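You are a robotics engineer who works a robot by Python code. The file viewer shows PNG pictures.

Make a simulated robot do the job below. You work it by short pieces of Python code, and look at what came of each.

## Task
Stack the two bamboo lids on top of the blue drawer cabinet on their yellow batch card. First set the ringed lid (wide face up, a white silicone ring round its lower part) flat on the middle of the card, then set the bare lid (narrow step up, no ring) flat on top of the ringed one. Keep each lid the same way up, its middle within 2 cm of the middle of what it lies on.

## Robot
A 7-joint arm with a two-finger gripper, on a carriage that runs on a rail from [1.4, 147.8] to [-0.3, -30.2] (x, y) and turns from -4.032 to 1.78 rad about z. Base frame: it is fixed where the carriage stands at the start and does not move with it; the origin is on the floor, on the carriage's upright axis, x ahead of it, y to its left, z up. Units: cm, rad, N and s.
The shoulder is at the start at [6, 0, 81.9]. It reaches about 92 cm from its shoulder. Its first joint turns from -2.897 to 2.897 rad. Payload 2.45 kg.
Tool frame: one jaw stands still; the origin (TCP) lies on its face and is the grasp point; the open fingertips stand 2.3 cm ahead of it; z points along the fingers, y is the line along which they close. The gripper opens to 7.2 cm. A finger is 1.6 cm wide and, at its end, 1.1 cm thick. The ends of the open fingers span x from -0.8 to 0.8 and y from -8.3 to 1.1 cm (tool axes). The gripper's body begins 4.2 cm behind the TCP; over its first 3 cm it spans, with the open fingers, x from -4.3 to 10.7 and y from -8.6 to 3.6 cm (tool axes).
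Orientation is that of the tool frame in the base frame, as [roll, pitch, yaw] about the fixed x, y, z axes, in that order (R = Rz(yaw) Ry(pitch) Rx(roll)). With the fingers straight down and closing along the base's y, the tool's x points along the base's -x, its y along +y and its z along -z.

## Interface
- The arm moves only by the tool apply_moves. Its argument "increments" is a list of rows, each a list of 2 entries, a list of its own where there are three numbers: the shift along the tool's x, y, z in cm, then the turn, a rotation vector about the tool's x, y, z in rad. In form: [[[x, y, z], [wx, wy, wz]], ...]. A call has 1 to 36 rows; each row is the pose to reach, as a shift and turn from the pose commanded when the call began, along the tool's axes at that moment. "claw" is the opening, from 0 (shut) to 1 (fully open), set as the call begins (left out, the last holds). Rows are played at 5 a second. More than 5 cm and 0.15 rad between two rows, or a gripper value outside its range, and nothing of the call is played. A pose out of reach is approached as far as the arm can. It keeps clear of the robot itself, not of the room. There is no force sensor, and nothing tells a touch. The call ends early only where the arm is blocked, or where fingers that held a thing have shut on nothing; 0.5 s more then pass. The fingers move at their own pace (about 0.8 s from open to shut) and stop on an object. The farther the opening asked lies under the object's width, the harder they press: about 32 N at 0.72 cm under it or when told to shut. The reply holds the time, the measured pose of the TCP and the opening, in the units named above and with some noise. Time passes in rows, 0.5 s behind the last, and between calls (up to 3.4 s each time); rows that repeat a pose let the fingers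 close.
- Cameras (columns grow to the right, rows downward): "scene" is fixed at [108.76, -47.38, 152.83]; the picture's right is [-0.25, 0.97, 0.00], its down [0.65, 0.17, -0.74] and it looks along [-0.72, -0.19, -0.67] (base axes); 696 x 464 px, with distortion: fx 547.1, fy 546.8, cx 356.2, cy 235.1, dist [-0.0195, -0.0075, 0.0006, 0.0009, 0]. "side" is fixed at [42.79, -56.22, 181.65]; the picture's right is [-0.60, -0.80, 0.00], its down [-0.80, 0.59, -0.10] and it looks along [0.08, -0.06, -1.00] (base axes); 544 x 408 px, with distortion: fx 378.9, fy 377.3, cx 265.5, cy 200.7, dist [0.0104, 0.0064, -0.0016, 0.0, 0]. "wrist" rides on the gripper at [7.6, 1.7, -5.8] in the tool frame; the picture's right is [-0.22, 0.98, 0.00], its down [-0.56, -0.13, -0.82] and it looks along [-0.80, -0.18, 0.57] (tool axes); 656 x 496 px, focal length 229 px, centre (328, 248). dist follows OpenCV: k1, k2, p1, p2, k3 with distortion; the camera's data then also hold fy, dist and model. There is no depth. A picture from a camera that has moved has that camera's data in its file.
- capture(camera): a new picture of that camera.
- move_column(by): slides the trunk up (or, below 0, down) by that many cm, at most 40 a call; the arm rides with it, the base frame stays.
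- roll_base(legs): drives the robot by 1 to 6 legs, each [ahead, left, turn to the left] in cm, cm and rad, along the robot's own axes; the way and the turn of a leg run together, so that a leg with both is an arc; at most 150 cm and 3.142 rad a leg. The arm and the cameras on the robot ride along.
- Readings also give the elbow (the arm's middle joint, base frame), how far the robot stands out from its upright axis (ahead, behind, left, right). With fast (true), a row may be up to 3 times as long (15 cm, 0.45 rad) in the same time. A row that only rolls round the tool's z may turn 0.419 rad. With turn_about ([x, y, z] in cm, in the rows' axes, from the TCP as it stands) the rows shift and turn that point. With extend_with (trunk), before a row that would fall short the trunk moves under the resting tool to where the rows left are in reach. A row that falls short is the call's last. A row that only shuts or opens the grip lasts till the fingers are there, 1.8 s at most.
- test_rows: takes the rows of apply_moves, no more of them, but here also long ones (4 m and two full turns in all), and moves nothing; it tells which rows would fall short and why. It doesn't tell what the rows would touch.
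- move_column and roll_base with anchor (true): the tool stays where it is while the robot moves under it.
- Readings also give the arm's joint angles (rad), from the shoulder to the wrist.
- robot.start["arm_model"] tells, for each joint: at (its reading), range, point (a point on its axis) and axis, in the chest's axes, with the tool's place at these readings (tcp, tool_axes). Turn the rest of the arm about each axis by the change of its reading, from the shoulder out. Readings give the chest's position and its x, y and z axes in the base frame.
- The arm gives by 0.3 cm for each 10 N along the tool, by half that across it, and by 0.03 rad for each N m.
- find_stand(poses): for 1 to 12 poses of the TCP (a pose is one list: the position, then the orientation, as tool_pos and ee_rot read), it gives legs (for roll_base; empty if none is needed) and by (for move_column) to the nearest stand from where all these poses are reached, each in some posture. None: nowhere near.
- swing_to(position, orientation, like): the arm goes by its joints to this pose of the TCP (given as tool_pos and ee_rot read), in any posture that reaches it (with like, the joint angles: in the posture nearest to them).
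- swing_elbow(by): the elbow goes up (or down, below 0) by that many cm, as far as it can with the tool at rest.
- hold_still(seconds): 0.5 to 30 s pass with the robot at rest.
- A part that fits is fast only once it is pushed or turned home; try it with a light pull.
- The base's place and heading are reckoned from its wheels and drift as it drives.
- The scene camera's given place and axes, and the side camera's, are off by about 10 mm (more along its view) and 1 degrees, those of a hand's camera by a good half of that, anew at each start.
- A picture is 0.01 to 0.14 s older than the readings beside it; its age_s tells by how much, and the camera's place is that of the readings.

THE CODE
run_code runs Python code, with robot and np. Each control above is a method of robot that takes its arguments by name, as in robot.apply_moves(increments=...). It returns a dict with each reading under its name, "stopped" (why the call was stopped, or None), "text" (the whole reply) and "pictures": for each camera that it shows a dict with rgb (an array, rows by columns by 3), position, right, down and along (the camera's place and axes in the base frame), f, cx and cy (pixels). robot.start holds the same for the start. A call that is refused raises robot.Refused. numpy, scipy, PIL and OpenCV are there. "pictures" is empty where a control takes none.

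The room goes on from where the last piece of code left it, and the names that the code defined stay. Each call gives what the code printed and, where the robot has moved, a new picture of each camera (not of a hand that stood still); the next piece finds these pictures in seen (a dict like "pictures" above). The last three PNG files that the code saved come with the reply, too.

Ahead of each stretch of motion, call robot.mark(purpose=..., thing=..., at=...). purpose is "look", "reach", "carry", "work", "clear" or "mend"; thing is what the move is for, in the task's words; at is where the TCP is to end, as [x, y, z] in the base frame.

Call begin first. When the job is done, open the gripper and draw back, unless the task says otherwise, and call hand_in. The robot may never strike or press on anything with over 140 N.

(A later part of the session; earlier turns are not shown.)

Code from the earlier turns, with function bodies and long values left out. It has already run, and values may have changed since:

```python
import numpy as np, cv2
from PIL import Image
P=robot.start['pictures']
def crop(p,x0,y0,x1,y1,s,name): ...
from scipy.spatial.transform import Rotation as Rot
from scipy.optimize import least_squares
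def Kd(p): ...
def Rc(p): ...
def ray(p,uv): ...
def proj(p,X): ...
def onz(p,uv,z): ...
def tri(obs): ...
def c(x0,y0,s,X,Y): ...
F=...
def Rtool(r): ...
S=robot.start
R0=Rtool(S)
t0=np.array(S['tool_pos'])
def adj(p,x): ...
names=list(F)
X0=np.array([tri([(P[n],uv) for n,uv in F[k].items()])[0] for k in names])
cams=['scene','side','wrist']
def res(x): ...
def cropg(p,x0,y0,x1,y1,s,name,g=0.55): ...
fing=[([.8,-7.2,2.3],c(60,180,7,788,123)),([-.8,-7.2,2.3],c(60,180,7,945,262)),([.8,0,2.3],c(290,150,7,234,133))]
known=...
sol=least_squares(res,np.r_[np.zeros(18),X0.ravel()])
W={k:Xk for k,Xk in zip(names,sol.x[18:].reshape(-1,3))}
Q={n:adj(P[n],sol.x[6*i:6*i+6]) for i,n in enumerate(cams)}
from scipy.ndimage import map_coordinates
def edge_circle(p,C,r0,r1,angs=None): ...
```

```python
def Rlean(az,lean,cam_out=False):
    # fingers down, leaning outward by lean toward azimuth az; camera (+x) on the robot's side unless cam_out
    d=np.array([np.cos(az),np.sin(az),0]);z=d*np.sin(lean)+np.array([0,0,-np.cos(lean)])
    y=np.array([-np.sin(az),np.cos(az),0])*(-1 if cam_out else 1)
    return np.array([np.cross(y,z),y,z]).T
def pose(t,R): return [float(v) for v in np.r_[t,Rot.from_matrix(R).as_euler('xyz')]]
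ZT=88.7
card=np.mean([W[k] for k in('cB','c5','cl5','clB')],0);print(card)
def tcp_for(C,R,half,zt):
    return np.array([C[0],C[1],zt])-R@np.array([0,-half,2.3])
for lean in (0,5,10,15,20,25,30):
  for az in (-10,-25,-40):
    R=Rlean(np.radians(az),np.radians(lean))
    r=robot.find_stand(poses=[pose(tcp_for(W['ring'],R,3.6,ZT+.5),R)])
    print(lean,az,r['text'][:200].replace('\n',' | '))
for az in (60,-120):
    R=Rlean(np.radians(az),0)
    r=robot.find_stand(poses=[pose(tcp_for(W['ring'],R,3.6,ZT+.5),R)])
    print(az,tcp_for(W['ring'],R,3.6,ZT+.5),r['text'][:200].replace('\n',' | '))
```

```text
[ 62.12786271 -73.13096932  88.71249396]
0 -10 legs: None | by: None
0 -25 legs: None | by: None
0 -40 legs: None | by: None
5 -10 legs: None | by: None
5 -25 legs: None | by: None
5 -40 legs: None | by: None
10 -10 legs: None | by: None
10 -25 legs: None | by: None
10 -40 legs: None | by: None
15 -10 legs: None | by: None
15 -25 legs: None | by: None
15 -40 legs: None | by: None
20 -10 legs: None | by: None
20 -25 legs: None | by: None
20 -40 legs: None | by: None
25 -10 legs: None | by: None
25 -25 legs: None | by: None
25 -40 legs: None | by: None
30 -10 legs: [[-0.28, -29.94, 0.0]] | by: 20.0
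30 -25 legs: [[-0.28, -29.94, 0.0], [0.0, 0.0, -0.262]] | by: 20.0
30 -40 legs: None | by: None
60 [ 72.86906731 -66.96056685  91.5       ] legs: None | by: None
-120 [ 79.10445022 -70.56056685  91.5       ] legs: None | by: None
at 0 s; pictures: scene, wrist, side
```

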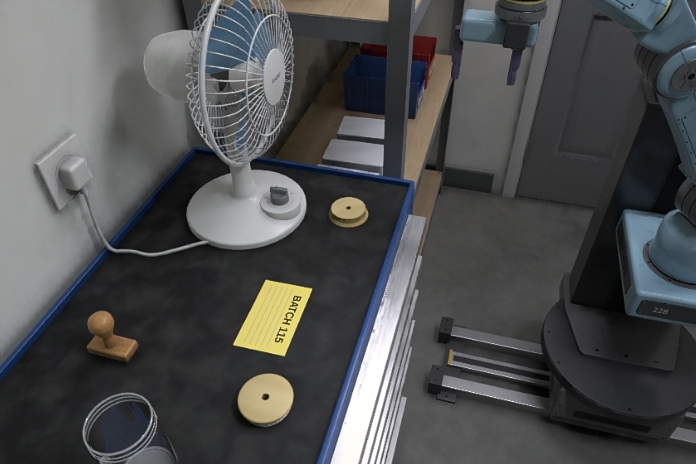

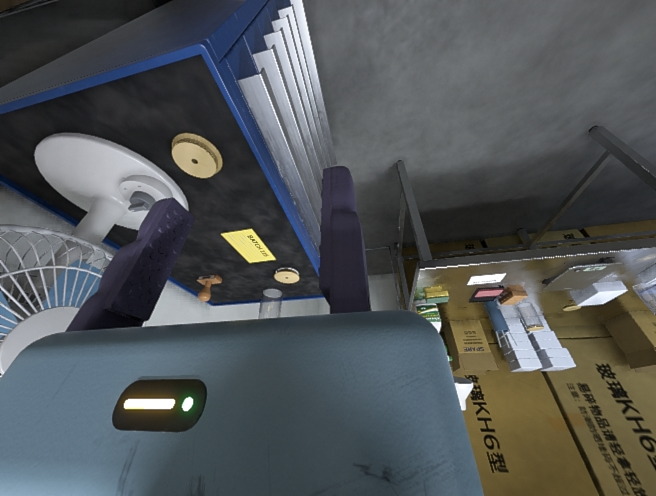

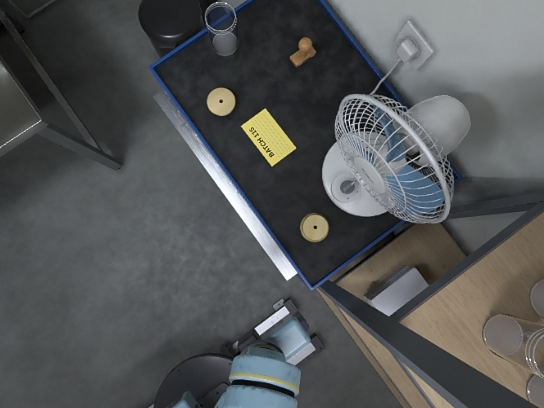

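```python
AM=S['arm_model'];qa=np.array(AM['at']);rng=np.array(AM['range']);pts=np.array(AM['point']);axs=np.array(AM['axis']);axs/=np.linalg.norm(axs,axis=1)[:,None]
Ra=np.array(AM['tool_axes']).T
def fk(q,ch=(0,0,81.87),hd=0):
    R=Rot.from_euler('z',hd).as_matrix();t=np.array(ch,float);J=[];A=[]
    for i in range(7):
        J.append(R@pts[i]+t);A.append(R@axs[i])
        Ri=Rot.from_rotvec(axs[i]*(q[i]-qa[i])).as_matrix()
        t=t+R@(pts[i]-Ri@pts[i]);R=R@Ri
    return R@np.array(AM['tcp'])+t,R@Ra,np.array(J),np.array(A)
def ik(q,t,R,ch,hd,n=60):
    q=np.array(q,float)
    for _ in range(n):
        p,Rr,J,A=fk(q,ch,hd)
        e=np.r_[(t-p)/30,Rot.from_matrix(R@Rr.T).as_rotvec()]
        if np.linalg.norm(e)<1e-4:break
        Jm=np.vstack([np.cross(A,p-J).T/30,A.T])
        dq=Jm.T@np.linalg.solve(Jm@Jm.T+1e-4*np.eye(6),e);dq*=min(1,.2/np.abs(dq).max())
        q=np.clip(q+dq,rng[:,0],rng[:,1])
    return q,np.linalg.norm(e)
def sim(q,a,b,n=20,show=5):
    (t1,R1,c1,h1),(t2,R2,c2,h2)=a,b
    rv=Rot.from_matrix(R1.T@R2).as_rotvec()
    for i in range(1,n+1):
        s=i/n;ch=np.array(c1)*(1-s)+np.array(c2)*s;hd=h1*(1-s)+h2*s
        q,e=ik(q,t1*(1-s)+t2*s,R1@Rot.from_rotvec(rv*s).as_matrix(),ch,hd)
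        if i%show==0 or e>2e-3: print('  ',i,np.round(q,2),round(e,3),'elbow',np.round(fk(q,ch,hd)[2][3]),'wrist',np.round(fk(q,ch,hd)[2][5]))
    return q
c0=(0,0,81.87);c1=(0,0,103.87);c2=(-.3,-30,103.87);hd=-.35
q=np.array(S['joint angles'])
print('col');q=sim(q,(t0,R0,c0,0),(t0,R0,c1,0),show=10)
print('roll');q2=sim(q,(t0,R0,c1,0),(t0,R0,c2,hd),show=10)
RB=Rlean(np.radians(-25),np.radians(30),True);tB=tcp_for(W['ring'],RB,3.6,ZT+.8)
print(tB)
for mid_az in (-102,78):
    Rm=Rlean(np.radians(mid_az),0,True);Rm=Rot.from_rotvec(np.radians(15)*np.array([np.sin(np.radians(-25)),-np.cos(np.radians(-25)),0])).as_matrix()@Rm
    tm=(t0+tB+[-3,1,8])/2
    print('via',mid_az,Rm[:,2]);q=sim(q2,(t0,R0,c2,hd),(tm,Rm,c2,hd));q=sim(q,(tm,Rm,c2,hd),(tB+[-3,1,8],RB,c2,hd));q=sim(q,(tB+[-3,1,8],RB,c2,hd),(tB,RB,c2,hd),show=10)
for lean in (25,30,33,36):
    for az in (-15,-25,-35):
        R=Rlean(np.radians(az),np.radians(lean),True)
        print(lean,az,robot.find_stand(poses=[pose(tcp_for(W['ring'],R,3.6,ZT+.8),R)])['text'].replace('\n',' | '))
```

```text
col
   10 [ 1.    0.38 -0.21  1.19 -0.54  1.92 -1.81] 0.0 elbow [ 15. -16. 129.] wrist [ 28. -46. 133.]
   20 [ 0.99  0.4  -0.2   1.51 -0.34  1.48 -1.63] 0.0 elbow [ 16. -16. 140.] wrist [ 28. -46. 133.]
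roll
   10 [ 0.7   0.07 -0.07  1.96 -0.36  1.31 -1.31] 0.0 elbow [ 10. -21. 144.] wrist [ 28. -46. 133.]
   20 [ 0.46 -0.2   0.21  2.24 -0.32  1.3  -0.99] 0.0 elbow [  3. -28. 144.] wrist [ 28. -46. 133.]
[ 73.42307907 -71.53726388  91.49185843]
via -102 [ 0.23456972 -0.10938165 -0.96592583]
   5 [ 0.42 -0.05  0.22  2.17 -0.33  1.13 -1.18] 0.0 elbow [  7. -33. 145.] wrist [ 32. -48. 131.]
   10 [ 0.4   0.09  0.24  2.08 -0.34  0.99 -1.41] 0.0 elbow [ 11. -36. 144.] wrist [ 37. -50. 129.]
   15 [ 0.42  0.23  0.27  1.97 -0.35  0.88 -1.68] 0.0 elbow [ 15. -40. 143.] wrist [ 41. -53. 127.]
   20 [ 0.46  0.37  0.34  1.83 -0.37  0.81 -1.97] 0.0 elbow [ 19. -44. 140.] wrist [ 45. -56. 125.]
   5 [ 0.44  0.52  0.36  1.68 -0.51  0.77 -2.18] 0.0 elbow [ 23. -48. 137.] wrist [ 49. -58. 123.]
   10 [ 0.43  0.66  0.4   1.51 -0.63  0.75 -2.43] 0.0 elbow [ 26. -51. 134.] wrist [ 54. -61. 120.]
   15 [ 0.44  0.82  0.46  1.3  -0.73  0.76 -2.74] 0.0 elbow [ 29. -54. 129.] wrist [ 58. -64. 118.]
   20 [ 0.55  1.09  0.89  1.02 -1.24  0.97 -3.  ] 0.016 elbow [ 31. -59. 120.] wrist [ 62. -67. 115.]
   1 [ 0.56  1.12  0.93  1.02 -1.3   0.99 -3.  ] 0.006 elbow [ 31. -60. 120.] wrist [ 62. -67. 115.]
   2 [ 0.56  1.13  0.94  1.01 -1.32  1.   -3.  ] 0.003 elbow [ 31. -60. 119.] wrist [ 62. -67. 114.]
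   10 [ 0.54  1.21  0.96  0.95 -1.37  0.99 -3.  ] 0.002 elbow [ 32. -60. 116.] wrist [ 64. -67. 111.]
   11 [ 0.53  1.22  0.97  0.94 -1.38  0.99 -3.  ] 0.002 elbow [ 32. -60. 116.] wrist [ 64. -67. 111.]
   12 [ 0.53  1.23  0.98  0.93 -1.4   0.99 -3.  ] 0.003 elbow [ 33. -60. 115.] wrist [ 64. -67. 110.]
   13 [ 0.53  1.24  0.99  0.92 -1.41  1.   -3.  ] 0.004 elbow [ 33. -60. 115.] wrist [ 64. -67. 110.]
   14 [ 0.53  1.25  1.    0.91 -1.43  1.   -3.  ] 0.005 elbow [ 33. -60. 115.] wrist [ 64. -67. 110.]
   15 [ 0.53  1.27  1.01  0.9  -1.44  1.01 -3.  ] 0.007 elbow [ 33. -60. 114.] wrist [ 64. -67. 109.]
   16 [ 0.53  1.28  1.02  0.89 -1.46  1.01 -3.  ] 0.009 elbow [ 33. -60. 114.] wrist [ 65. -67. 109.]
   17 [ 0.52  1.29  1.04  0.88 -1.48  1.02 -3.  ] 0.011 elbow [ 33. -60. 113.] wrist [ 65. -68. 108.]
   18 [ 0.52  1.31  1.05  0.87 -1.5   1.02 -3.  ] 0.014 elbow [ 33. -60. 113.] wrist [ 65. -68. 108.]
   19 [ 0.52  1.32  1.06  0.86 -1.52  1.03 -3.  ] 0.017 elbow [ 34. -60. 112.] wrist [ 65. -68. 108.]
   20 [ 0.52  1.33  1.08  0.85 -1.53  1.03 -3.  ] 0.021 elbow [ 34. -60. 112.] wrist [ 65. -68. 107.]
via 78 [ 0.23456972 -0.10938165 -0.96592583]
   5 [ 0.5  -0.05  0.26  2.16 -0.23  1.15 -0.51] 0.0 elbow [  7. -33. 145.] wrist [ 32. -49. 131.]
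   10 [ 0.49  0.09  0.27  2.07 -0.2   1.    0.01] 0.0 elbow [ 11. -37. 144.] wrist [ 36. -52. 129.]
   15 [ 0.4   0.23  0.21  1.97 -0.2   0.88  0.53] 0.0 elbow [ 15. -40. 143.] wrist [ 40. -54. 127.]
   20 [ 0.27  0.36  0.09  1.83 -0.22  0.8   1.04] 0.0 elbow [ 20. -42. 141.] wrist [ 45. -56. 125.]
   5 [ 0.23  0.5   0.02  1.67 -0.08  0.77  1.37] 0.0 elbow [ 24. -44. 138.] wrist [ 49. -60. 123.]
   10 [ 0.18  0.64 -0.07  1.5   0.07  0.74  1.72] 0.0 elbow [ 29. -46. 134.] wrist [ 53. -63. 120.]
   15 [ 0.11  0.79 -0.19  1.3   0.21  0.74  2.1 ] 0.0 elbow [ 33. -47. 130.] wrist [ 57. -65. 118.]
   20 [ 0.05  0.97 -0.34  1.02  0.31  0.81  2.53] 0.0 elbow [ 38. -47. 124.] wrist [ 62. -67. 115.]
   10 [ 0.06  1.06 -0.33  0.95  0.32  0.78  2.54] 0.0 elbow [ 39. -48. 120.] wrist [ 64. -67. 111.]
   20 [ 0.07  1.16 -0.33  0.85  0.33  0.78  2.56] 0.0 elbow [ 40. -49. 117.] wrist [ 65. -68. 107.]
25 -15 legs: None | by: None
25 -25 legs: None | by: None
25 -35 legs: None | by: None
30 -15 legs: None | by: None
30 -25 legs: None | by: None
30 -35 legs: [[-0.28, -29.94, 0.0], [0.0, 0.0, -0.262]] | by: 20.0
33 -15 legs: None | by: None
33 -25 legs: [[-0.28, -29.94, 0.0]] | by: 20.0
33 -35 legs: [[-0.28, -29.94, 0.0]] | by: 20.0
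36 -15 legs: [[-0.28, -29.94, 0.0], [0.0, 0.0, -0.262]] | by: 20.0
36 -25 legs: [[-0.28, -29.94, 0.0]] | by: 20.0
36 -35 legs: [[-0.28, -29.94, 0.0]] | by: 20.0
at 0 s; pictures: scene, wrist, side
```

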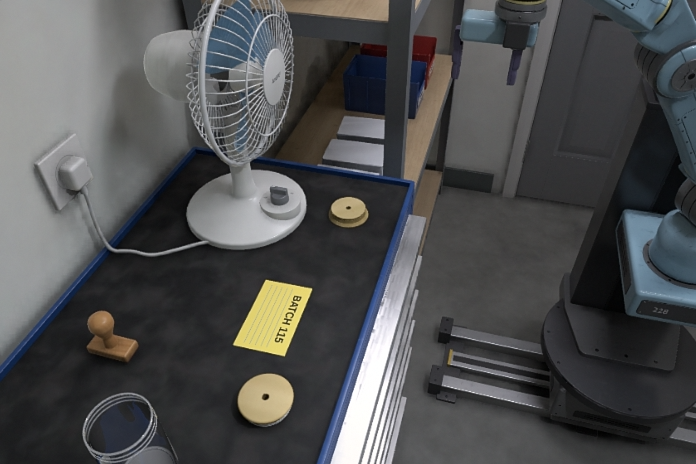

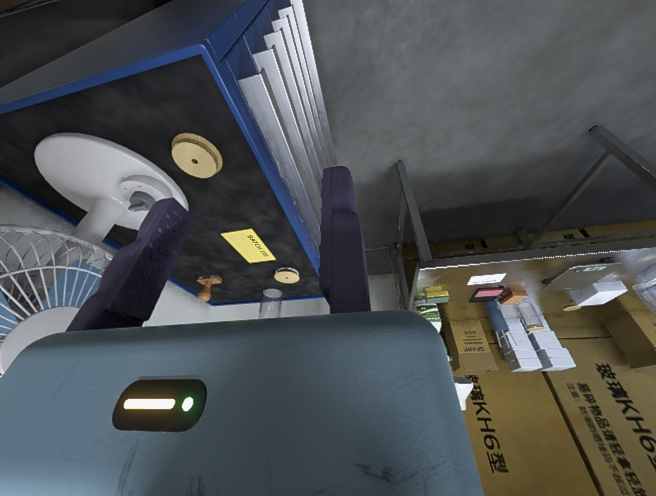

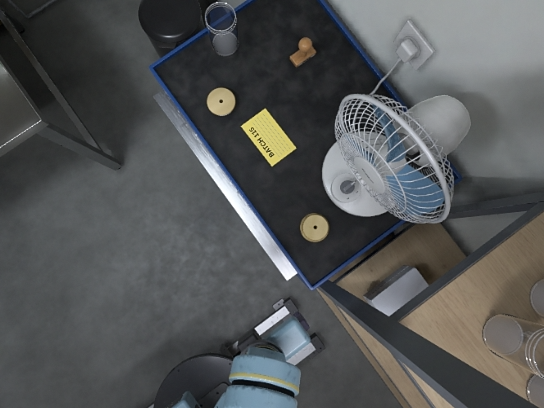

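```python
RB=Rlean(np.radians(-32),np.radians(33),True);tB=tcp_for(W['ring'],RB,3.6,ZT+.8)
robot.mark(purpose='reach',thing='ringed lid',at=[float(v) for v in tB])
r=robot.move_column(by=21,anchor=True);print(r['text'])
if not r['stopped']:
    r=robot.roll_base(legs=[[-0.28,-29.94,0.0]],anchor=True);print(r['text'])
```

```text
time: 3.5
tool_pos: [27.76, -46.11, 114.87]
ee_rot: [3.141, 0.002, 3.142]
width: 7.19
joint angles: [0.993, 0.391, -0.195, 1.48, -0.363, 1.517, -1.639]
elbow: [15.88, -16.36, 139.25]
trunk travel left (down, up): [-51.2, 7.8]
robot x, y, heading: [-0.09, 0.3, 0.002]
stands out: [33.7, 22.8, 168.9, 54.7]
chest position: [0.02, 0.12, 102.7]
chest axes: [[1.0, 0.0, 0.0], [0.0, 1.0, 0.0], [0.0, 0.0, 1.0]]
time: 10.0
tool_pos: [27.79, -46.01, 114.92]
ee_rot: [-3.14, 0.002, 3.14]
width: 7.19
joint angles: [0.653, -0.185, 0.017, 2.19, -0.374, 1.339, -1.014]
elbow: [2.87, -27.53, 143.2]
trunk travel left (down, up): [-51.0, 8.0]
robot x, y, heading: [-0.4, -29.6, -0.003]
stands out: [34.5, 22.8, 198.8, 24.8]
chest position: [-0.2, -29.9, 102.69]
chest axes: [[1.0, -0.0008, 0.0], [0.0008, 1.0, 0.0], [0.0, 0.0, 1.0]]
at 10 s; pictures: scene, wrist, side
```

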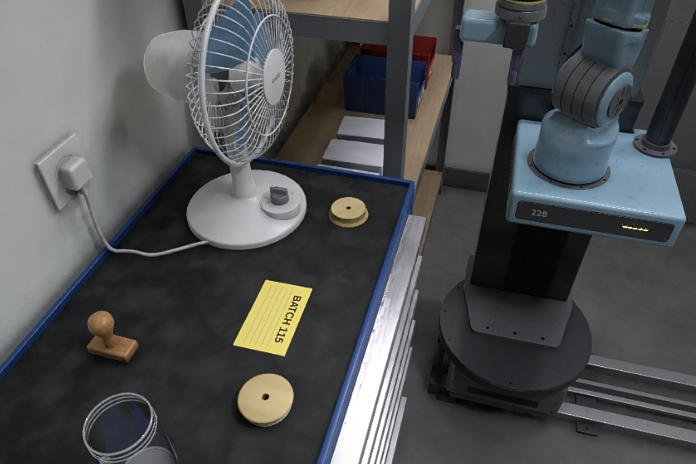

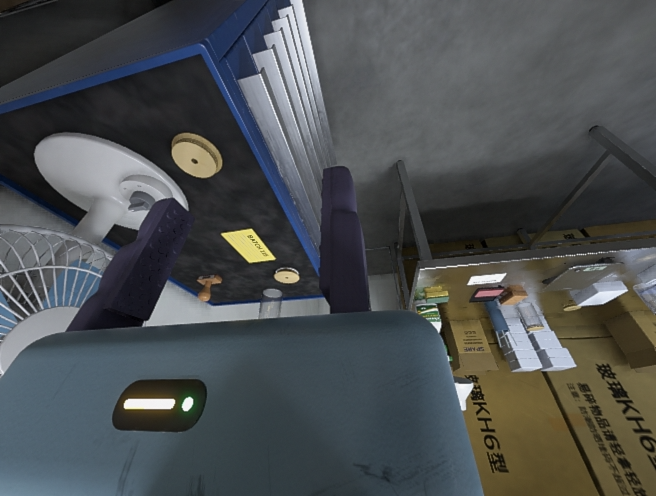

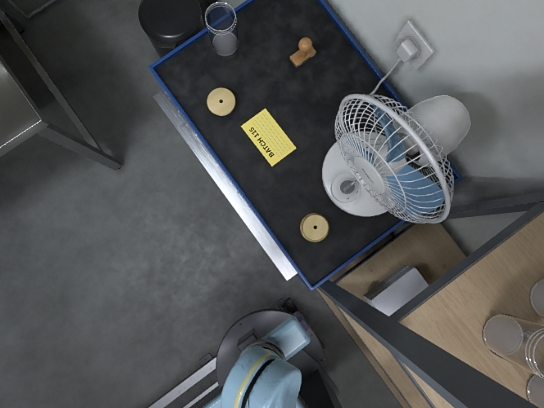

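```python
V=[]
def look(n=4,others=True):
    rs=[robot.capture(camera='wrist') for _ in range(n)]
    ps=[x['pictures']['wrist'] for x in rs]
    p=dict(ps[0]);p['rgb']=np.mean([x['rgb'] for x in ps],0).round().astype(np.uint8)
    p['position']=np.mean([x['position'] for x in ps],0)
    p['right'],p['down'],p['along']=Rot.from_matrix([Rc(x) for x in ps]).mean().as_matrix().T
    v=dict(wrist=p,rs=rs)
    if 'tool_pos' in rs[0]:
        v['t']=np.mean([x['tool_pos'] for x in rs],0);v['R']=Rot.from_matrix([Rtool(x) for x in rs]).mean().as_matrix()
    if others:
        for k in('scene','side'): v[k]=robot.capture(camera=k)['pictures'][k]
    V.append(v);return v
v=look()
for x in v['rs']: print(x['text'][:120].replace('\n',' | '), x['pictures']['wrist']['position'])
def rows_from(tc,Rcm,poses):
    return [[[float(a) for a in Rcm.T@(t-tc)],[float(a) for a in Rot.from_matrix(Rcm.T@R).as_rotvec()]] for t,R in poses]
def steps(tc,Rcm,poses):
    L=[(tc,Rcm)]+poses
    return max(np.linalg.norm(a[0]-b[0]) for a,b in zip(L,L[1:])),max(Rot.from_matrix(a[1].T@b[1]).magnitude() for a,b in zip(L,L[1:]))
tc=v.get('t',np.array(r['tool_pos']));Rcm=v.get('R',Rtool(r))
AZ=np.radians(-32);LE=np.radians(33)
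tpre=tB+np.array([-2.0,1.25,7.0]);ts=tc.copy()
def path1(s):
    R=Rot.from_rotvec(LE*s*np.array([np.sin(AZ),-np.cos(AZ),0])).as_matrix()@Rlean(np.pi+(AZ-np.pi)*s,0,True)
    return ts+(tpre-ts)*s,R
pa=[path1(s) for s in np.linspace(0,1,29)[1:]]
print(steps(tc,Rcm,pa),np.abs(pa[-1][1]-RB).max())
print(robot.test_rows(increments=rows_from(tc,Rcm,pa+[(tB,RB)]))['text'])
```

```text
taken [ 20.24 -44.18 120.63]
taken [ 20.24 -44.18 120.63]
taken [ 20.24 -44.18 120.63]
taken [ 20.24 -44.18 120.63]
(np.float64(1.8596218928570998), 0.1337354359931419) 1.1102230246251565e-16
would fall short: row 24, 25 (row 24: joint 7 at its end (1 is at the shoulder); short by 0.1 cm and 0.209 rad; another posture of the arm reaches the last pose; with extend_with the robot looks for a place from which the rows are in reach)
at 10 s; pictures: scene, wrist, side
```

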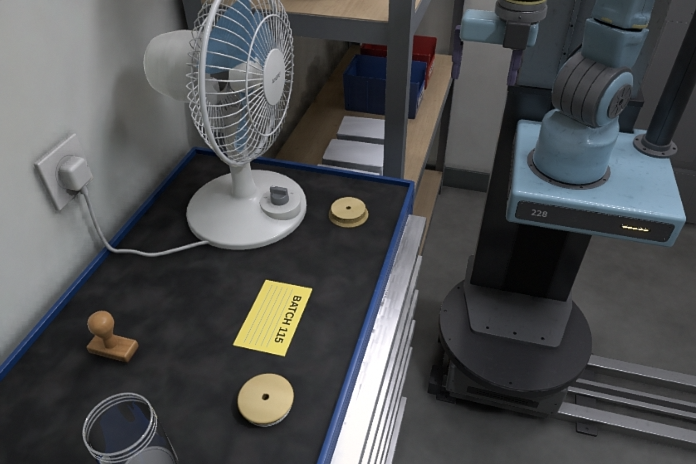

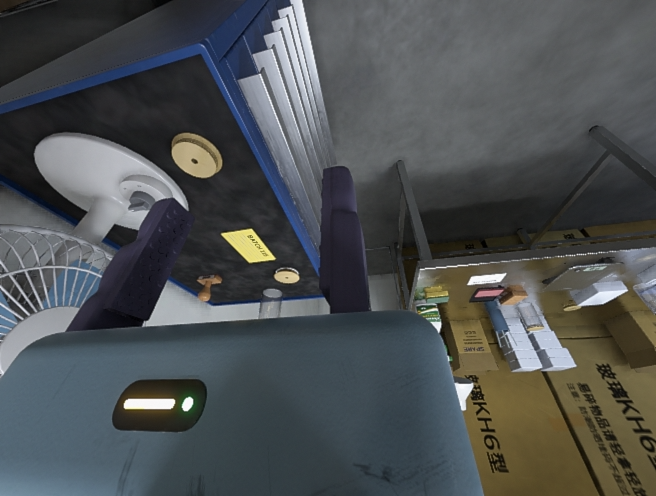

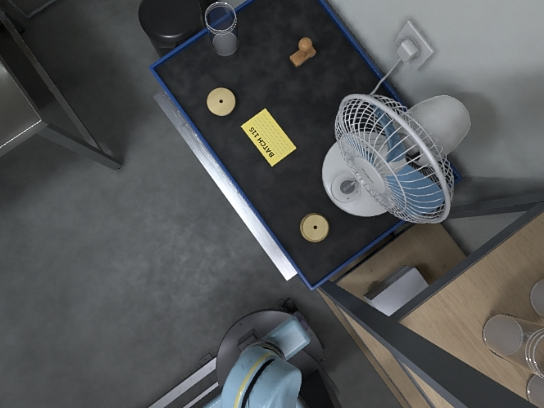

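```python
def Rg(caz,lean=0,laz=0):
    return Rot.from_rotvec(lean*np.array([np.sin(laz),-np.cos(laz),0])).as_matrix()@Rlean(caz,0,True)
rad=np.radians
for azd in (-25,-32,-40,-48):
    AZ=rad(azd);RB=Rlean(AZ,LE,True);tB=tcp_for(W['ring'],RB,3.6,ZT+.8);tpre=tB+np.array([-2.0,1.25,7.0])
    pa=[(ts+(tpre-ts)*s,Rg(np.pi+(AZ+np.pi)*s,LE*s,AZ)) for s in np.linspace(0,1,8)[1:]]
    tC=tcp_for(card,RB,3.5,ZT+.8)
    seq=pa+[(tB,RB),((tB+tC)/2+[0,0,4],RB),(tC,RB),(tC+[0,0,6],RB)]
    print(azd,robot.test_rows(increments=rows_from(tc,Rcm,seq))['text'])
    if azd==-32:
        for caz,le in ((-32,33),(-45,20),(-32,0),(-20,0),(0,0),(20,0),(-60,25),(-90,25),(-45,35),(-60,40)):
            R2=Rlean(rad(caz),rad(le),True);t2=tcp_for(W['bare'],R2,3.4,ZT+1);t3=tcp_for(card,R2,3.1,ZT+2.7)
            print('   bare',caz,le,robot.test_rows(increments=rows_from(tc,Rcm,seq+[(t2+[0,0,7],R2),(t2,R2),(t2+[0,0,6],R2),(t3+[0,0,4],R2),(t3,R2)]))['text'])
```

```text
-25 would fall short: row 8 (row 8: joint 7 at its end (1 is at the shoulder); short by 1.6 cm and 0.0 rad; another posture of the arm reaches the last pose; with extend_with the robot looks for a place from which the rows are in reach)
-32 every row is in reach
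   bare -32 33 every row is in reach
   bare -45 20 every row is in reach
   bare -32 0 would fall short: row 12, 13, 14, 15, 16 (row 12: joint 7 at its end (1 is at the shoulder); short by 6.7 cm and 0.192 rad; another posture of the arm reaches the last pose; with extend_with the robot looks for a place from which the rows are in reach)
   bare -20 0 would fall short: row 12, 13, 14, 15, 16 (row 12: joint 7 at its end (1 is at the shoulder); short by 12.9 cm and 0.454 rad; another posture of the arm reaches the last pose; with extend_with the robot looks for a place from which the rows are in reach)
   bare 0 0 would fall short: row 15 (row 15: the arm is stretched; short by 1.0 cm and 0.0 rad; another posture of the arm reaches the last pose; with extend_with the robot looks for a place from which the rows are in reach)
   bare 20 0 would fall short: row 15, 16 (row 15: the arm is stretched; short by 1.8 cm and 0.0 rad; no clear posture reaches the last pose from here; it does with the tool turned by [-0.227, -0.471, 0.0] rad about the base axes; with extend_with the robot looks for a place from which the rows are in reach)
   bare -60 25 every row is in reach
   bare -90 25 every row is in reach
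   bare -45 35 every row is in reach
   bare -60 40 every row is in reach
-40 every row is in reach
-48 every row is in reach
at 10 s; pictures: scene, wrist, side
```

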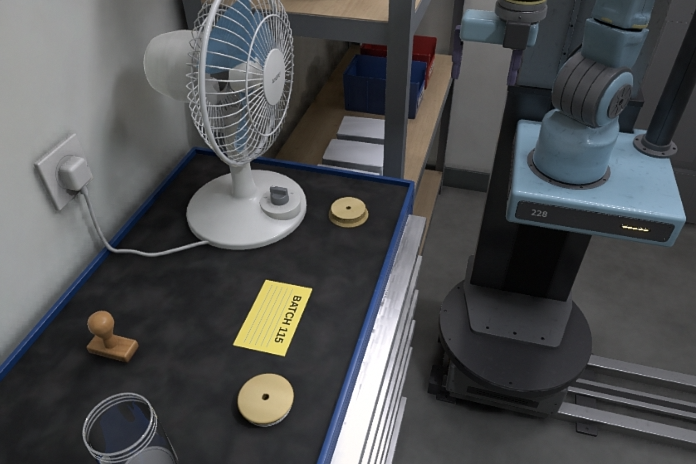

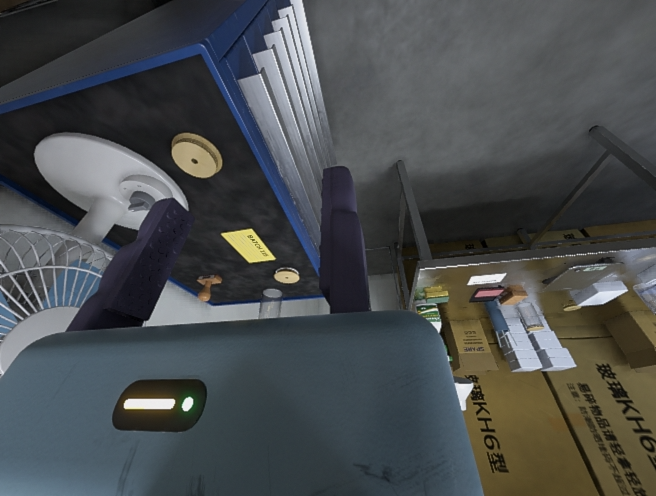

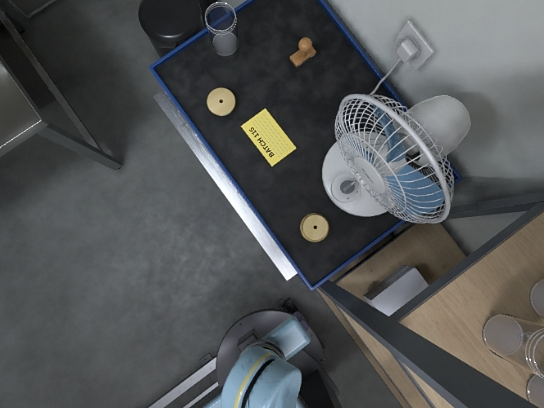

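```python
ch=np.array(r['chest position']);qn=np.array(r['joint angles'])
post=np.array([20.5,-62.0])
def postd(J):
    d=[]
    for a,b in ((J[1],J[3]),(J[3],J[5]),(J[5],J[6])):
        for s in np.linspace(0,1,15): d.append(np.linalg.norm((a+(b-a)*s)[:2]-post))
    return min(d)
def simp(q,poses,show=4,sub=3):
    prev=fk(q,ch,0)[:2]
    for i,(t,R) in enumerate(poses):
        rv=Rot.from_matrix(prev[1].T@R).as_rotvec()
        n=max(sub,int(np.linalg.norm(t-prev[0])/1),int(np.linalg.norm(rv)/.05))
        for s in np.linspace(0,1,n+1)[1:]:
            q,e=ik(q,prev[0]+(t-prev[0])*s,prev[1]@Rot.from_rotvec(rv*s).as_matrix(),ch,0,20)
        prev=(t,R);J=fk(q,ch,0)[2]
        if show and ((i+1)%show==0 or i==len(poses)-1): print('  ',i+1,np.round(q,2),round(e,3),'elb',np.round(J[3]),'wr',np.round(J[5]),'post',round(postd(J),1))
    return q
for azd,sg in ((-32,-1),(-20,-1),(-40,1),(-48,1),(-56,1)):
    AZ=rad(azd);RB=Rlean(AZ,LE,True);tB=tcp_for(W['ring'],RB,3.6,ZT+.8);tpre=tB+np.array([-2.0,1.25,7.0])
    pa=[(ts+(tpre-ts)*s,Rg(np.pi+(AZ+sg*np.pi)*s,LE*s,AZ)) for s in np.linspace(0,1,29)[1:]]
    print(azd,sg,robot.test_rows(increments=rows_from(tc,Rcm,pa+[(tB,RB)]))['text']);q=simp(qn,pa+[(tB,RB)])
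```

```text
-32 -1 would fall short: row 24, 25 (row 24: joint 7 at its end (1 is at the shoulder); short by 0.1 cm and 0.209 rad; another posture of the arm reaches the last pose; with extend_with the robot looks for a place from which the rows are in reach)
   4 [ 0.69 -0.03  0.08  2.12 -0.3   1.14 -0.4 ] 0.0 elb [  8. -31. 143.] wr [ 33. -49. 131.] post 17.9
   8 [ 0.65  0.13  0.07  2.01 -0.26  0.97  0.22] 0.0 elb [ 13. -35. 142.] wr [ 38. -51. 128.] post 18.4
   12 [ 0.57  0.28 -0.01  1.89 -0.21  0.84  0.78] 0.0 elb [ 18. -38. 141.] wr [ 43. -54. 125.] post 18.9
   16 [ 0.48  0.44 -0.12  1.74 -0.09  0.75  1.27] 0.0 elb [ 24. -40. 138.] wr [ 48. -57. 123.] post 20.1
   20 [ 0.4   0.6  -0.24  1.55  0.07  0.69  1.71] 0.0 elb [ 29. -41. 134.] wr [ 52. -59. 120.] post 22.0
   24 [ 0.36  0.79 -0.35  1.33  0.26  0.7   2.13] 0.0 elb [ 35. -42. 129.] wr [ 58. -62. 117.] post 23.9
   28 [ 0.34  1.   -0.48  1.02  0.43  0.76  2.6 ] 0.0 elb [ 39. -44. 122.] wr [ 63. -65. 114.] post 24.1
   29 [ 0.38  1.15 -0.46  0.91  0.47  0.71  2.63] 0.0 elb [ 41. -46. 116.] wr [ 65. -66. 107.] post 23.4
-20 -1 would fall short: row 26, 27, 28, 29 (row 26: the arm is stretched; short by 1.4 cm and 3.648 rad; another posture of the arm reaches the last pose; with extend_with the robot looks for a place from which the rows are in reach)
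   4 [ 0.69 -0.02  0.07  2.11 -0.28  1.14 -0.45] 0.0 elb [  8. -32. 143.] wr [ 33. -49. 131.] post 17.6
   8 [ 0.66  0.14  0.06  2.   -0.22  0.98  0.1 ] 0.0 elb [ 13. -35. 142.] wr [ 38. -52. 128.] post 17.9
   12 [ 0.59  0.29 -0.01  1.87 -0.13  0.86  0.6 ] 0.0 elb [ 19. -38. 140.] wr [ 42. -55. 125.] post 18.2
   16 [ 0.52  0.45 -0.11  1.71  0.01  0.78  1.04] 0.0 elb [ 24. -41. 138.] wr [ 47. -58. 123.] post 19.2
   20 [ 0.46  0.62 -0.21  1.52  0.18  0.75  1.44] 0.0 elb [ 29. -42. 134.] wr [ 52. -61. 120.] post 20.8
   24 [ 0.42  0.8  -0.3   1.28  0.35  0.77  1.84] 0.0 elb [ 34. -44. 128.] wr [ 57. -64. 117.] post 22.3
   28 [ 0.41  1.02 -0.42  0.95  0.5   0.85  2.3 ] 0.0 elb [ 39. -46. 121.] wr [ 62. -67. 114.] post 22.4
   29 [ 0.44  1.18 -0.4   0.82  0.53  0.81  2.32] 0.0 elb [ 40. -48. 115.] wr [ 64. -68. 107.] post 21.7
-40 1 every row is in reach
   4 [ 0.61 -0.03  0.01  2.12 -0.32  1.14 -1.26] 0.0 elb [  8. -31. 143.] wr [ 33. -48. 131.] post 18.2
   8 [ 0.61  0.13  0.03  2.02 -0.29  0.97 -1.51] 0.0 elb [ 13. -35. 142.] wr [ 38. -51. 128.] post 18.8
   12 [ 0.63  0.28  0.08  1.89 -0.31  0.85 -1.76] 0.0 elb [ 18. -38. 141.] wr [ 43. -53. 125.] post 19.0
   16 [ 0.65  0.43  0.14  1.74 -0.38  0.75 -2.  ] 0.0 elb [ 22. -42. 138.] wr [ 48. -56. 123.] post 18.6
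   20 [ 0.66  0.59  0.19  1.56 -0.49  0.7  -2.24] 0.0 elb [ 27. -45. 134.] wr [ 53. -58. 120.] post 17.8
   24 [ 0.66  0.76  0.23  1.34 -0.61  0.69 -2.5 ] 0.0 elb [ 31. -48. 129.] wr [ 58. -61. 117.] post 17.2
   28 [ 0.65  0.96  0.28  1.05 -0.72  0.73 -2.83] 0.0 elb [ 35. -50. 123.] wr [ 63. -63. 114.] post 17.6
   29 [ 0.63  1.11  0.26  0.93 -0.73  0.68 -2.81] 0.0 elb [ 37. -52. 117.] wr [ 65. -64. 107.] post 18.1
-48 1 every row is in reach
   4 [ 0.61 -0.03  0.02  2.12 -0.33  1.14 -1.22] 0.0 elb [  8. -31. 143.] wr [ 33. -48. 131.] post 18.4
   8 [ 0.6   0.13  0.04  2.02 -0.33  0.98 -1.44] 0.0 elb [ 13. -35. 142.] wr [ 38. -50. 128.] post 19.2
   12 [ 0.61  0.28  0.08  1.9  -0.37  0.86 -1.65] 0.0 elb [ 18. -38. 141.] wr [ 43. -53. 125.] post 19.5
   16 [ 0.62  0.43  0.12  1.75 -0.45  0.77 -1.86] 0.0 elb [ 23. -41. 138.] wr [ 48. -55. 123.] post 19.3
   20 [ 0.62  0.59  0.16  1.57 -0.56  0.73 -2.08] 0.0 elb [ 27. -44. 134.] wr [ 53. -57. 120.] post 18.7
   24 [ 0.62  0.76  0.19  1.35 -0.68  0.73 -2.33] 0.0 elb [ 31. -47. 130.] wr [ 59. -59. 117.] post 18.4
   28 [ 0.6   0.95  0.22  1.05 -0.79  0.77 -2.64] 0.0 elb [ 35. -49. 123.] wr [ 64. -62. 114.] post 18.9
   29 [ 0.59  1.1   0.21  0.94 -0.8   0.72 -2.62] 0.0 elb [ 38. -50. 118.] wr [ 66. -63. 107.] post 19.2
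-56 1 every row is in reach
   4 [ 0.61 -0.03  0.03  2.12 -0.35  1.15 -1.19] 0.0 elb [  8. -31. 143.] wr [ 33. -48. 131.] post 18.6
   8 [ 0.6   0.13  0.05  2.02 -0.36  0.99 -1.37] 0.0 elb [ 13. -35. 142.] wr [ 38. -50. 128.] post 19.5
   12 [ 0.6   0.28  0.08  1.89 -0.42  0.88 -1.55] 0.0 elb [ 18. -38. 141.] wr [ 44. -52. 125.] post 19.9
   16 [ 0.59  0.43  0.11  1.74 -0.52  0.81 -1.73] 0.0 elb [ 23. -41. 138.] wr [ 49. -54. 123.] post 19.9
   20 [ 0.59  0.59  0.14  1.56 -0.64  0.78 -1.93] 0.0 elb [ 28. -44. 134.] wr [ 54. -56. 120.] post 19.6
   24 [ 0.57  0.76  0.15  1.34 -0.75  0.78 -2.17] 0.0 elb [ 32. -46. 130.] wr [ 59. -58. 117.] post 19.6
   28 [ 0.56  0.95  0.18  1.04 -0.85  0.84 -2.48] 0.0 elb [ 36. -48. 123.] wr [ 65. -60. 114.] post 20.1
   29 [ 0.54  1.11  0.16  0.93 -0.86  0.79 -2.45] 0.0 elb [ 39. -49. 117.] wr [ 67. -62. 107.] post 20.4
at 10 s; pictures: scene, wrist, side
```

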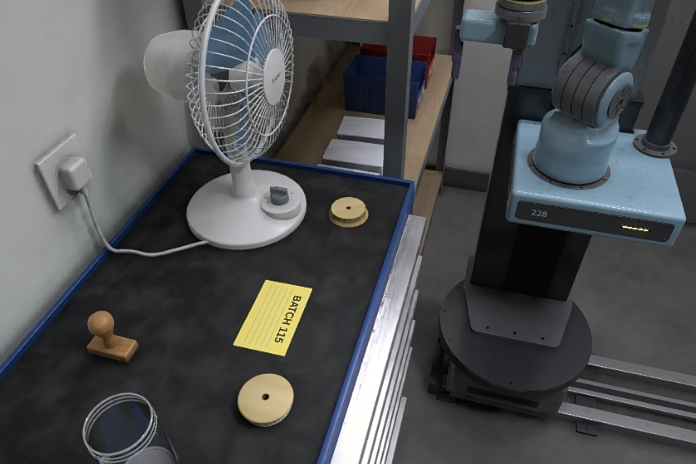

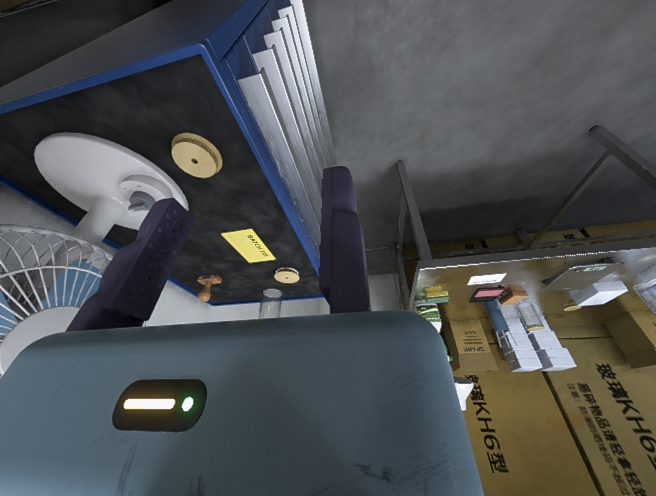

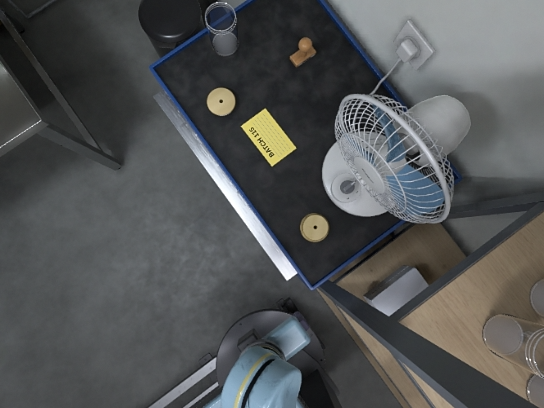

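```python
AZ=rad(-48);RB=Rlean(AZ,LE,True);tB=tcp_for(W['ring'],RB,3.6,ZT+.8);tpre=tB+np.array([-1.5,1.6,7.0])
pa=[(ts+(tpre-ts)*s,Rg(np.pi+(AZ+np.pi)*s,LE*s,AZ)) for s in np.linspace(0,1,21)[1:]]
RC=Rlean(rad(-55),LE,True);tC=tcp_for(card,RC,3.5,ZT+.8)
seq=pa+[(tB,RB),((tB+tC)/2+[0,0,4],RB),(tC,RC),(tC+[0,0,6],RC)]
q=simp(qn,seq,show=23)
for caz,le in ((-90,25),(-100,25),(-110,25),(-110,33),(-120,20)):
    R2=Rlean(rad(caz),rad(le),True);t2=tcp_for(W['bare'],R2,3.4,ZT+1.2);R3=Rlean(rad(-70),rad(le),True);t3=tcp_for(card,R3,3.1,ZT+2.9)
    s2=[(t2+[0,2,7],R2),(t2,R2),(t2+[0,1,5],R2),(t3+[0,0,4],R3),(t3,R3)]
    print(caz,le,robot.test_rows(increments=rows_from(tc,Rcm,seq+s2))['text']);simp(q,s2,show=1)
for i in (11,13,14,15,19):
    t,R=pa[i];p=dict(Q['wrist']);p['position']=t+R@R0.T@(Q['wrist']['position']-t0);p['right'],p['down'],p['along']=(R@R0.T@Rc(Q['wrist'])).T
    print(i,np.round(t),{k:np.round(proj(p,W[k])[0]).tolist() for k in('ring','bare','cB','c5','cl5','clB')})
```

```text
23 [ 0.69  0.86  0.06  1.47 -0.8   0.37 -2.32] 0.0 elb [ 32. -51. 126.] wr [ 53. -66. 107.] post 15.6
   24 [ 0.74  0.78  0.15  1.44 -0.78  0.52 -2.46] 0.0 elb [ 29. -51. 129.] wr [ 53. -66. 113.] post 14.3
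-90 25 every row is in reach
   1 [ 0.62  0.36 -0.2   2.16 -0.76  0.44 -1.9 ] 0.0 elb [ 20. -41. 139.] wr [ 34. -58. 115.] post 12.9
   2 [ 0.56  0.55 -0.33  2.16 -0.81  0.21 -1.71] 0.0 elb [ 26. -44. 135.] wr [ 34. -60. 108.] post 12.8
   3 [ 0.63  0.42 -0.22  2.15 -0.78  0.38 -1.85] 0.0 elb [ 21. -42. 138.] wr [ 34. -59. 113.] post 12.5
   4 [ 0.68  0.82  0.11  1.29 -0.72  0.84 -2.43] 0.0 elb [ 31. -50. 127.] wr [ 56. -66. 114.] post 16.1
   5 [ 0.67  0.87  0.09  1.32 -0.72  0.75 -2.36] 0.0 elb [ 32. -51. 126.] wr [ 56. -66. 110.] post 16.3
-100 25 every row is in reach
   1 [ 0.54  0.38 -0.26  2.13 -0.75  0.54 -1.77] 0.0 elb [ 21. -40. 139.] wr [ 35. -58. 115.] post 14.3
   2 [ 0.52  0.56 -0.34  2.14 -0.78  0.32 -1.6 ] 0.0 elb [ 26. -43. 135.] wr [ 35. -60. 108.] post 14.3
   3 [ 0.55  0.43 -0.27  2.13 -0.76  0.48 -1.73] 0.0 elb [ 23. -41. 138.] wr [ 35. -59. 113.] post 14.0
   4 [ 0.68  0.82  0.1   1.29 -0.71  0.84 -2.44] 0.0 elb [ 31. -50. 127.] wr [ 56. -66. 114.] post 16.2
   5 [ 0.67  0.87  0.08  1.32 -0.71  0.75 -2.37] 0.0 elb [ 32. -50. 126.] wr [ 56. -66. 110.] post 16.4
-110 25 every row is in reach
   1 [ 0.48  0.4  -0.3   2.1  -0.73  0.64 -1.67] 0.0 elb [ 22. -40. 139.] wr [ 37. -57. 115.] post 15.6
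   2 [ 0.5   0.57 -0.34  2.1  -0.74  0.43 -1.52] 0.0 elb [ 27. -43. 135.] wr [ 37. -59. 108.] post 15.6
   3 [ 0.5   0.45 -0.3   2.09 -0.73  0.58 -1.64] 0.0 elb [ 24. -41. 138.] wr [ 37. -58. 113.] post 15.3
   4 [ 0.67  0.82  0.09  1.29 -0.7   0.84 -2.44] 0.0 elb [ 31. -50. 127.] wr [ 56. -66. 114.] post 16.3
   5 [ 0.66  0.87  0.07  1.32 -0.7   0.75 -2.37] 0.0 elb [ 32. -50. 126.] wr [ 56. -66. 110.] post 16.5
-110 33 every row is in reach
   1 [ 0.26  0.44 -0.51  2.14 -0.87  0.59 -1.46] 0.0 elb [ 25. -37. 138.] wr [ 38. -55. 114.] post 16.5
   2 [ 0.28  0.64 -0.55  2.14 -0.88  0.36 -1.28] 0.0 elb [ 31. -39. 133.] wr [ 38. -57. 107.] post 16.2
   3 [ 0.28  0.5  -0.51  2.13 -0.87  0.52 -1.42] 0.0 elb [ 27. -38. 137.] wr [ 38. -56. 112.] post 16.3
   4 [ 0.59  0.79 -0.02  1.41 -0.78  0.64 -2.21] 0.0 elb [ 32. -47. 129.] wr [ 55. -64. 113.] post 18.6
   5 [ 0.56  0.84 -0.06  1.43 -0.79  0.55 -2.12] 0.0 elb [ 33. -48. 127.] wr [ 55. -64. 109.] post 19.1
-120 20 every row is in reach
   1 [ 0.56  0.41 -0.22  2.04 -0.61  0.77 -1.68] 0.0 elb [ 22. -41. 138.] wr [ 38. -59. 116.] post 15.0
   2 [ 0.59  0.57 -0.24  2.04 -0.6   0.57 -1.58] 0.0 elb [ 26. -45. 135.] wr [ 38. -61. 109.] post 14.8
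   3 [ 0.58  0.46 -0.22  2.03 -0.61  0.71 -1.66] 0.0 elb [ 23. -42. 137.] wr [ 38. -60. 114.] post 14.7
   4 [ 0.71  0.85  0.14  1.21 -0.66  0.97 -2.57] 0.0 elb [ 31. -51. 127.] wr [ 57. -68. 115.] post 15.4
   5 [ 0.7   0.9   0.13  1.24 -0.66  0.87 -2.51] 0.0 elb [ 32. -52. 125.] wr [ 57. -68. 111.] post 15.4
11 [ 54. -60. 105.] {'ring': [147.0, 85.0], 'bare': [1031.0, -576.0], 'cB': [327.0, -55.0], 'c5': [202.0, 46.0], 'cl5': [125.0, -93.0], 'clB': [260.0, -325.0]}
13 [ 58. -62. 103.] {'ring': [168.0, 61.0], 'bare': [1053.0, -144.0], 'cB': [425.0, -8.0], 'c5': [249.0, 40.0], 'cl5': [203.0, -136.0], 'clB': [447.0, -290.0]}
14 [ 60. -63. 103.] {'ring': [185.0, 58.0], 'bare': [992.0, 24.0], 'cB': [465.0, 36.0], 'c5': [277.0, 51.0], 'cl5': [256.0, -132.0], 'clB': [525.0, -216.0]}
15 [ 62. -64. 102.] {'ring': [205.0, 62.0], 'bare': [920.0, 151.0], 'cB': [493.0, 87.0], 'c5': [304.0, 70.0], 'cl5': [309.0, -108.0], 'clB': [579.0, -124.0]}
19 [ 71. -69.  98.] {'ring': [280.0, 149.0], 'bare': [674.0, 407.0], 'cB': [504.0, 283.0], 'c5': [372.0, 200.0], 'cl5': [444.0, 96.0], 'clB': [594.0, 203.0]}
at 10 s; pictures: scene, wrist, side
```

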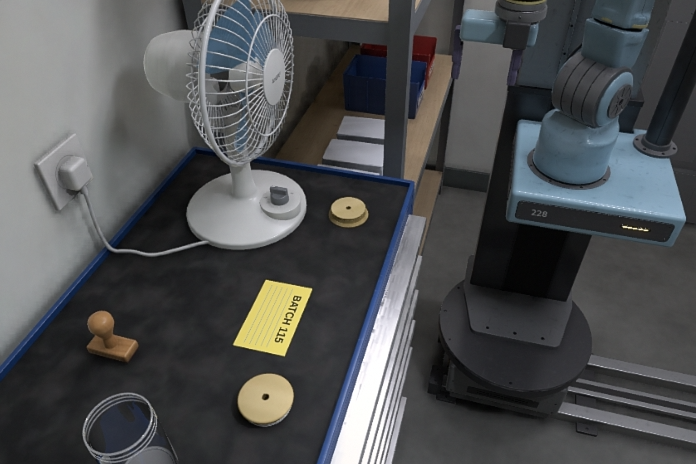

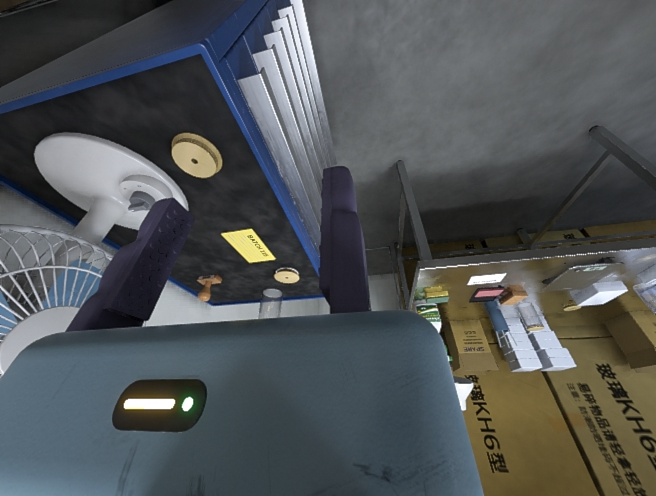

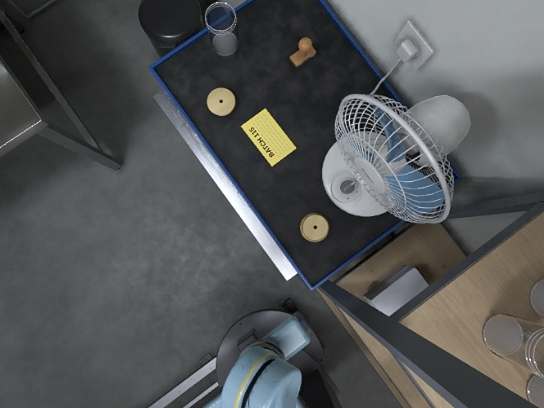

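```python
V[0]['r']=r
def go(poses,claw=None):
    global tc,Rcm,r
    st=steps(tc,Rcm,poses);assert st[0]<=5 and st[1]<=.15,st
    kw={} if claw is None else dict(claw=claw)
    r=robot.apply_moves(increments=rows_from(tc,Rcm,poses),**kw)
    tc,Rcm=poses[-1]
    print(r['text']);print('stopped',r['stopped'],'err',np.round(np.array(r['tool_pos'])-tc,2),np.round(Rot.from_matrix(Rcm.T@Rtool(r)).as_rotvec(),4))
    return r
robot.mark(purpose='reach',thing='ringed lid',at=[float(v) for v in tB])
go(pa[:12]);v=look(2);v['r']=r
```

```text
time: 12.8
tool_pos: [53.68, -59.81, 105.08]
ee_rot: [-2.864, -0.202, -1.79]
width: 7.19
joint angles: [0.609, 0.469, 0.122, 1.7, -0.466, 0.775, -1.908]
elbow: [23.71, -42.35, 137.26]
joints allow a turn about the tool's z of: [6.283, -1.396]
trunk travel left (down, up): [-51.0, 8.0]
robot x, y, heading: [-0.4, -29.61, -0.003]
stands out: [62.5, 22.8, 198.8, 38.1]
chest position: [-0.22, -29.9, 102.69]
chest axes: [[1.0, -0.0008, 0.0003], [0.0008, 1.0, -0.0001], [-0.0003, 0.0001, 1.0]]
stopped None err [-0.02 -0.22  0.05] [-0.002  -0.0037  0.0027]
at 13 s; pictures: scene, wrist, side
```

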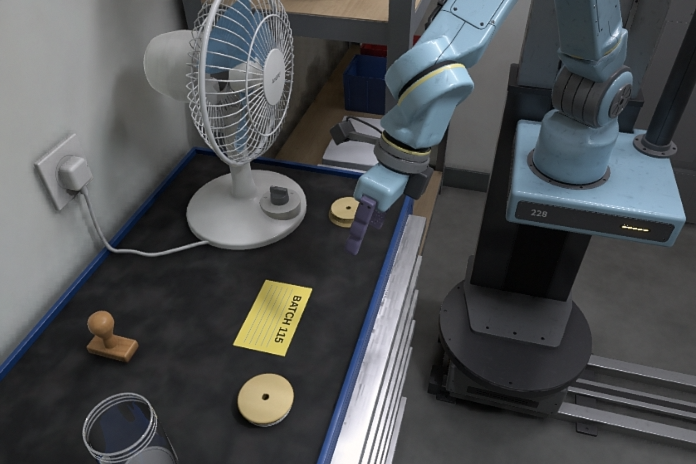

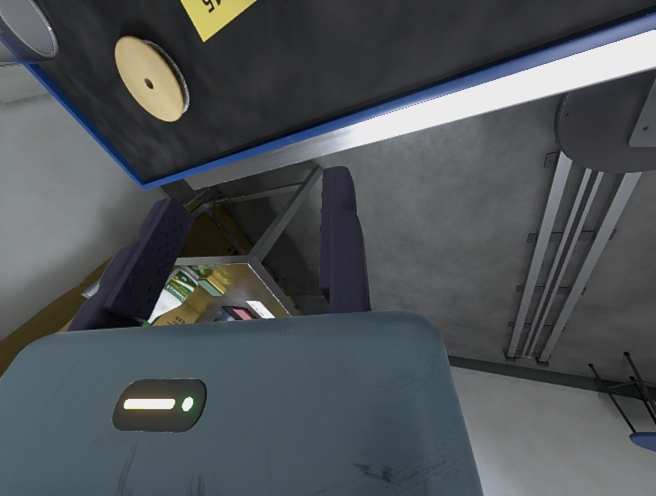

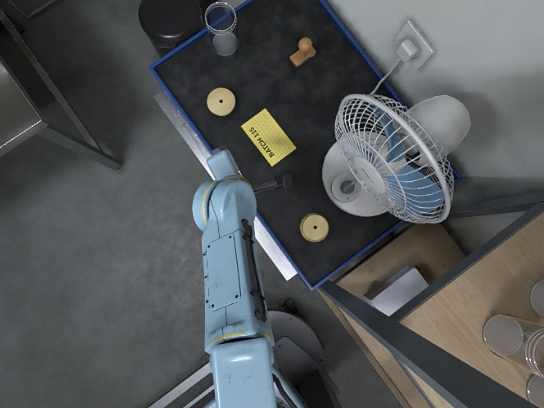

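```python
go(pa[12:]);v=look(3);v['r']=r
crop(V[2]['wrist'],200,80,380,240,6,'a.png')
crop(V[1]['wrist'],90,0,270,200,5,'b.png')
crop(V[2]['wrist'],340,70,656,330,4,'c.png')
for v in V: print([x['pictures']['wrist']['position'] for x in v['rs']], v['r']['pictures'].get('wrist',{}).get('position'))
```

```text
time: 14.8
tool_pos: [70.91, -68.64, 98.47]
ee_rot: [3.14, -0.569, -0.836]
width: 7.19
joint angles: [0.59, 0.965, 0.223, 1.023, -0.791, 0.799, -2.66]
elbow: [35.65, -48.89, 122.6]
joints allow a turn about the tool's z of: [6.283, -0.349]
trunk travel left (down, up): [-51.0, 8.0]
robot x, y, heading: [-0.4, -29.61, -0.003]
stands out: [78.7, 22.8, 198.8, 44.5]
chest position: [-0.23, -29.91, 102.69]
chest axes: [[1.0, -0.0008, 0.0004], [0.0008, 1.0, 0.0], [-0.0004, 0.0, 1.0]]
stopped None err [-0.06 -0.    0.04] [-0.0006 -0.007  -0.0015]
[array([ 20.24, -44.18, 120.63]), array([ 20.24, -44.18, 120.63]), array([ 20.24, -44.18, 120.63]), array([ 20.24, -44.18, 120.63])] None
[array([ 49.18, -65.11, 111.52]), array([ 49.18, -65.11, 111.52])] None
[array([ 71.82, -72.04, 107.36]), array([ 71.82, -72.04, 107.36]), array([ 71.82, -72.04, 107.36])] None
at 15 s; pictures: scene, wrist, side, a.png, b.png, c.png
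```

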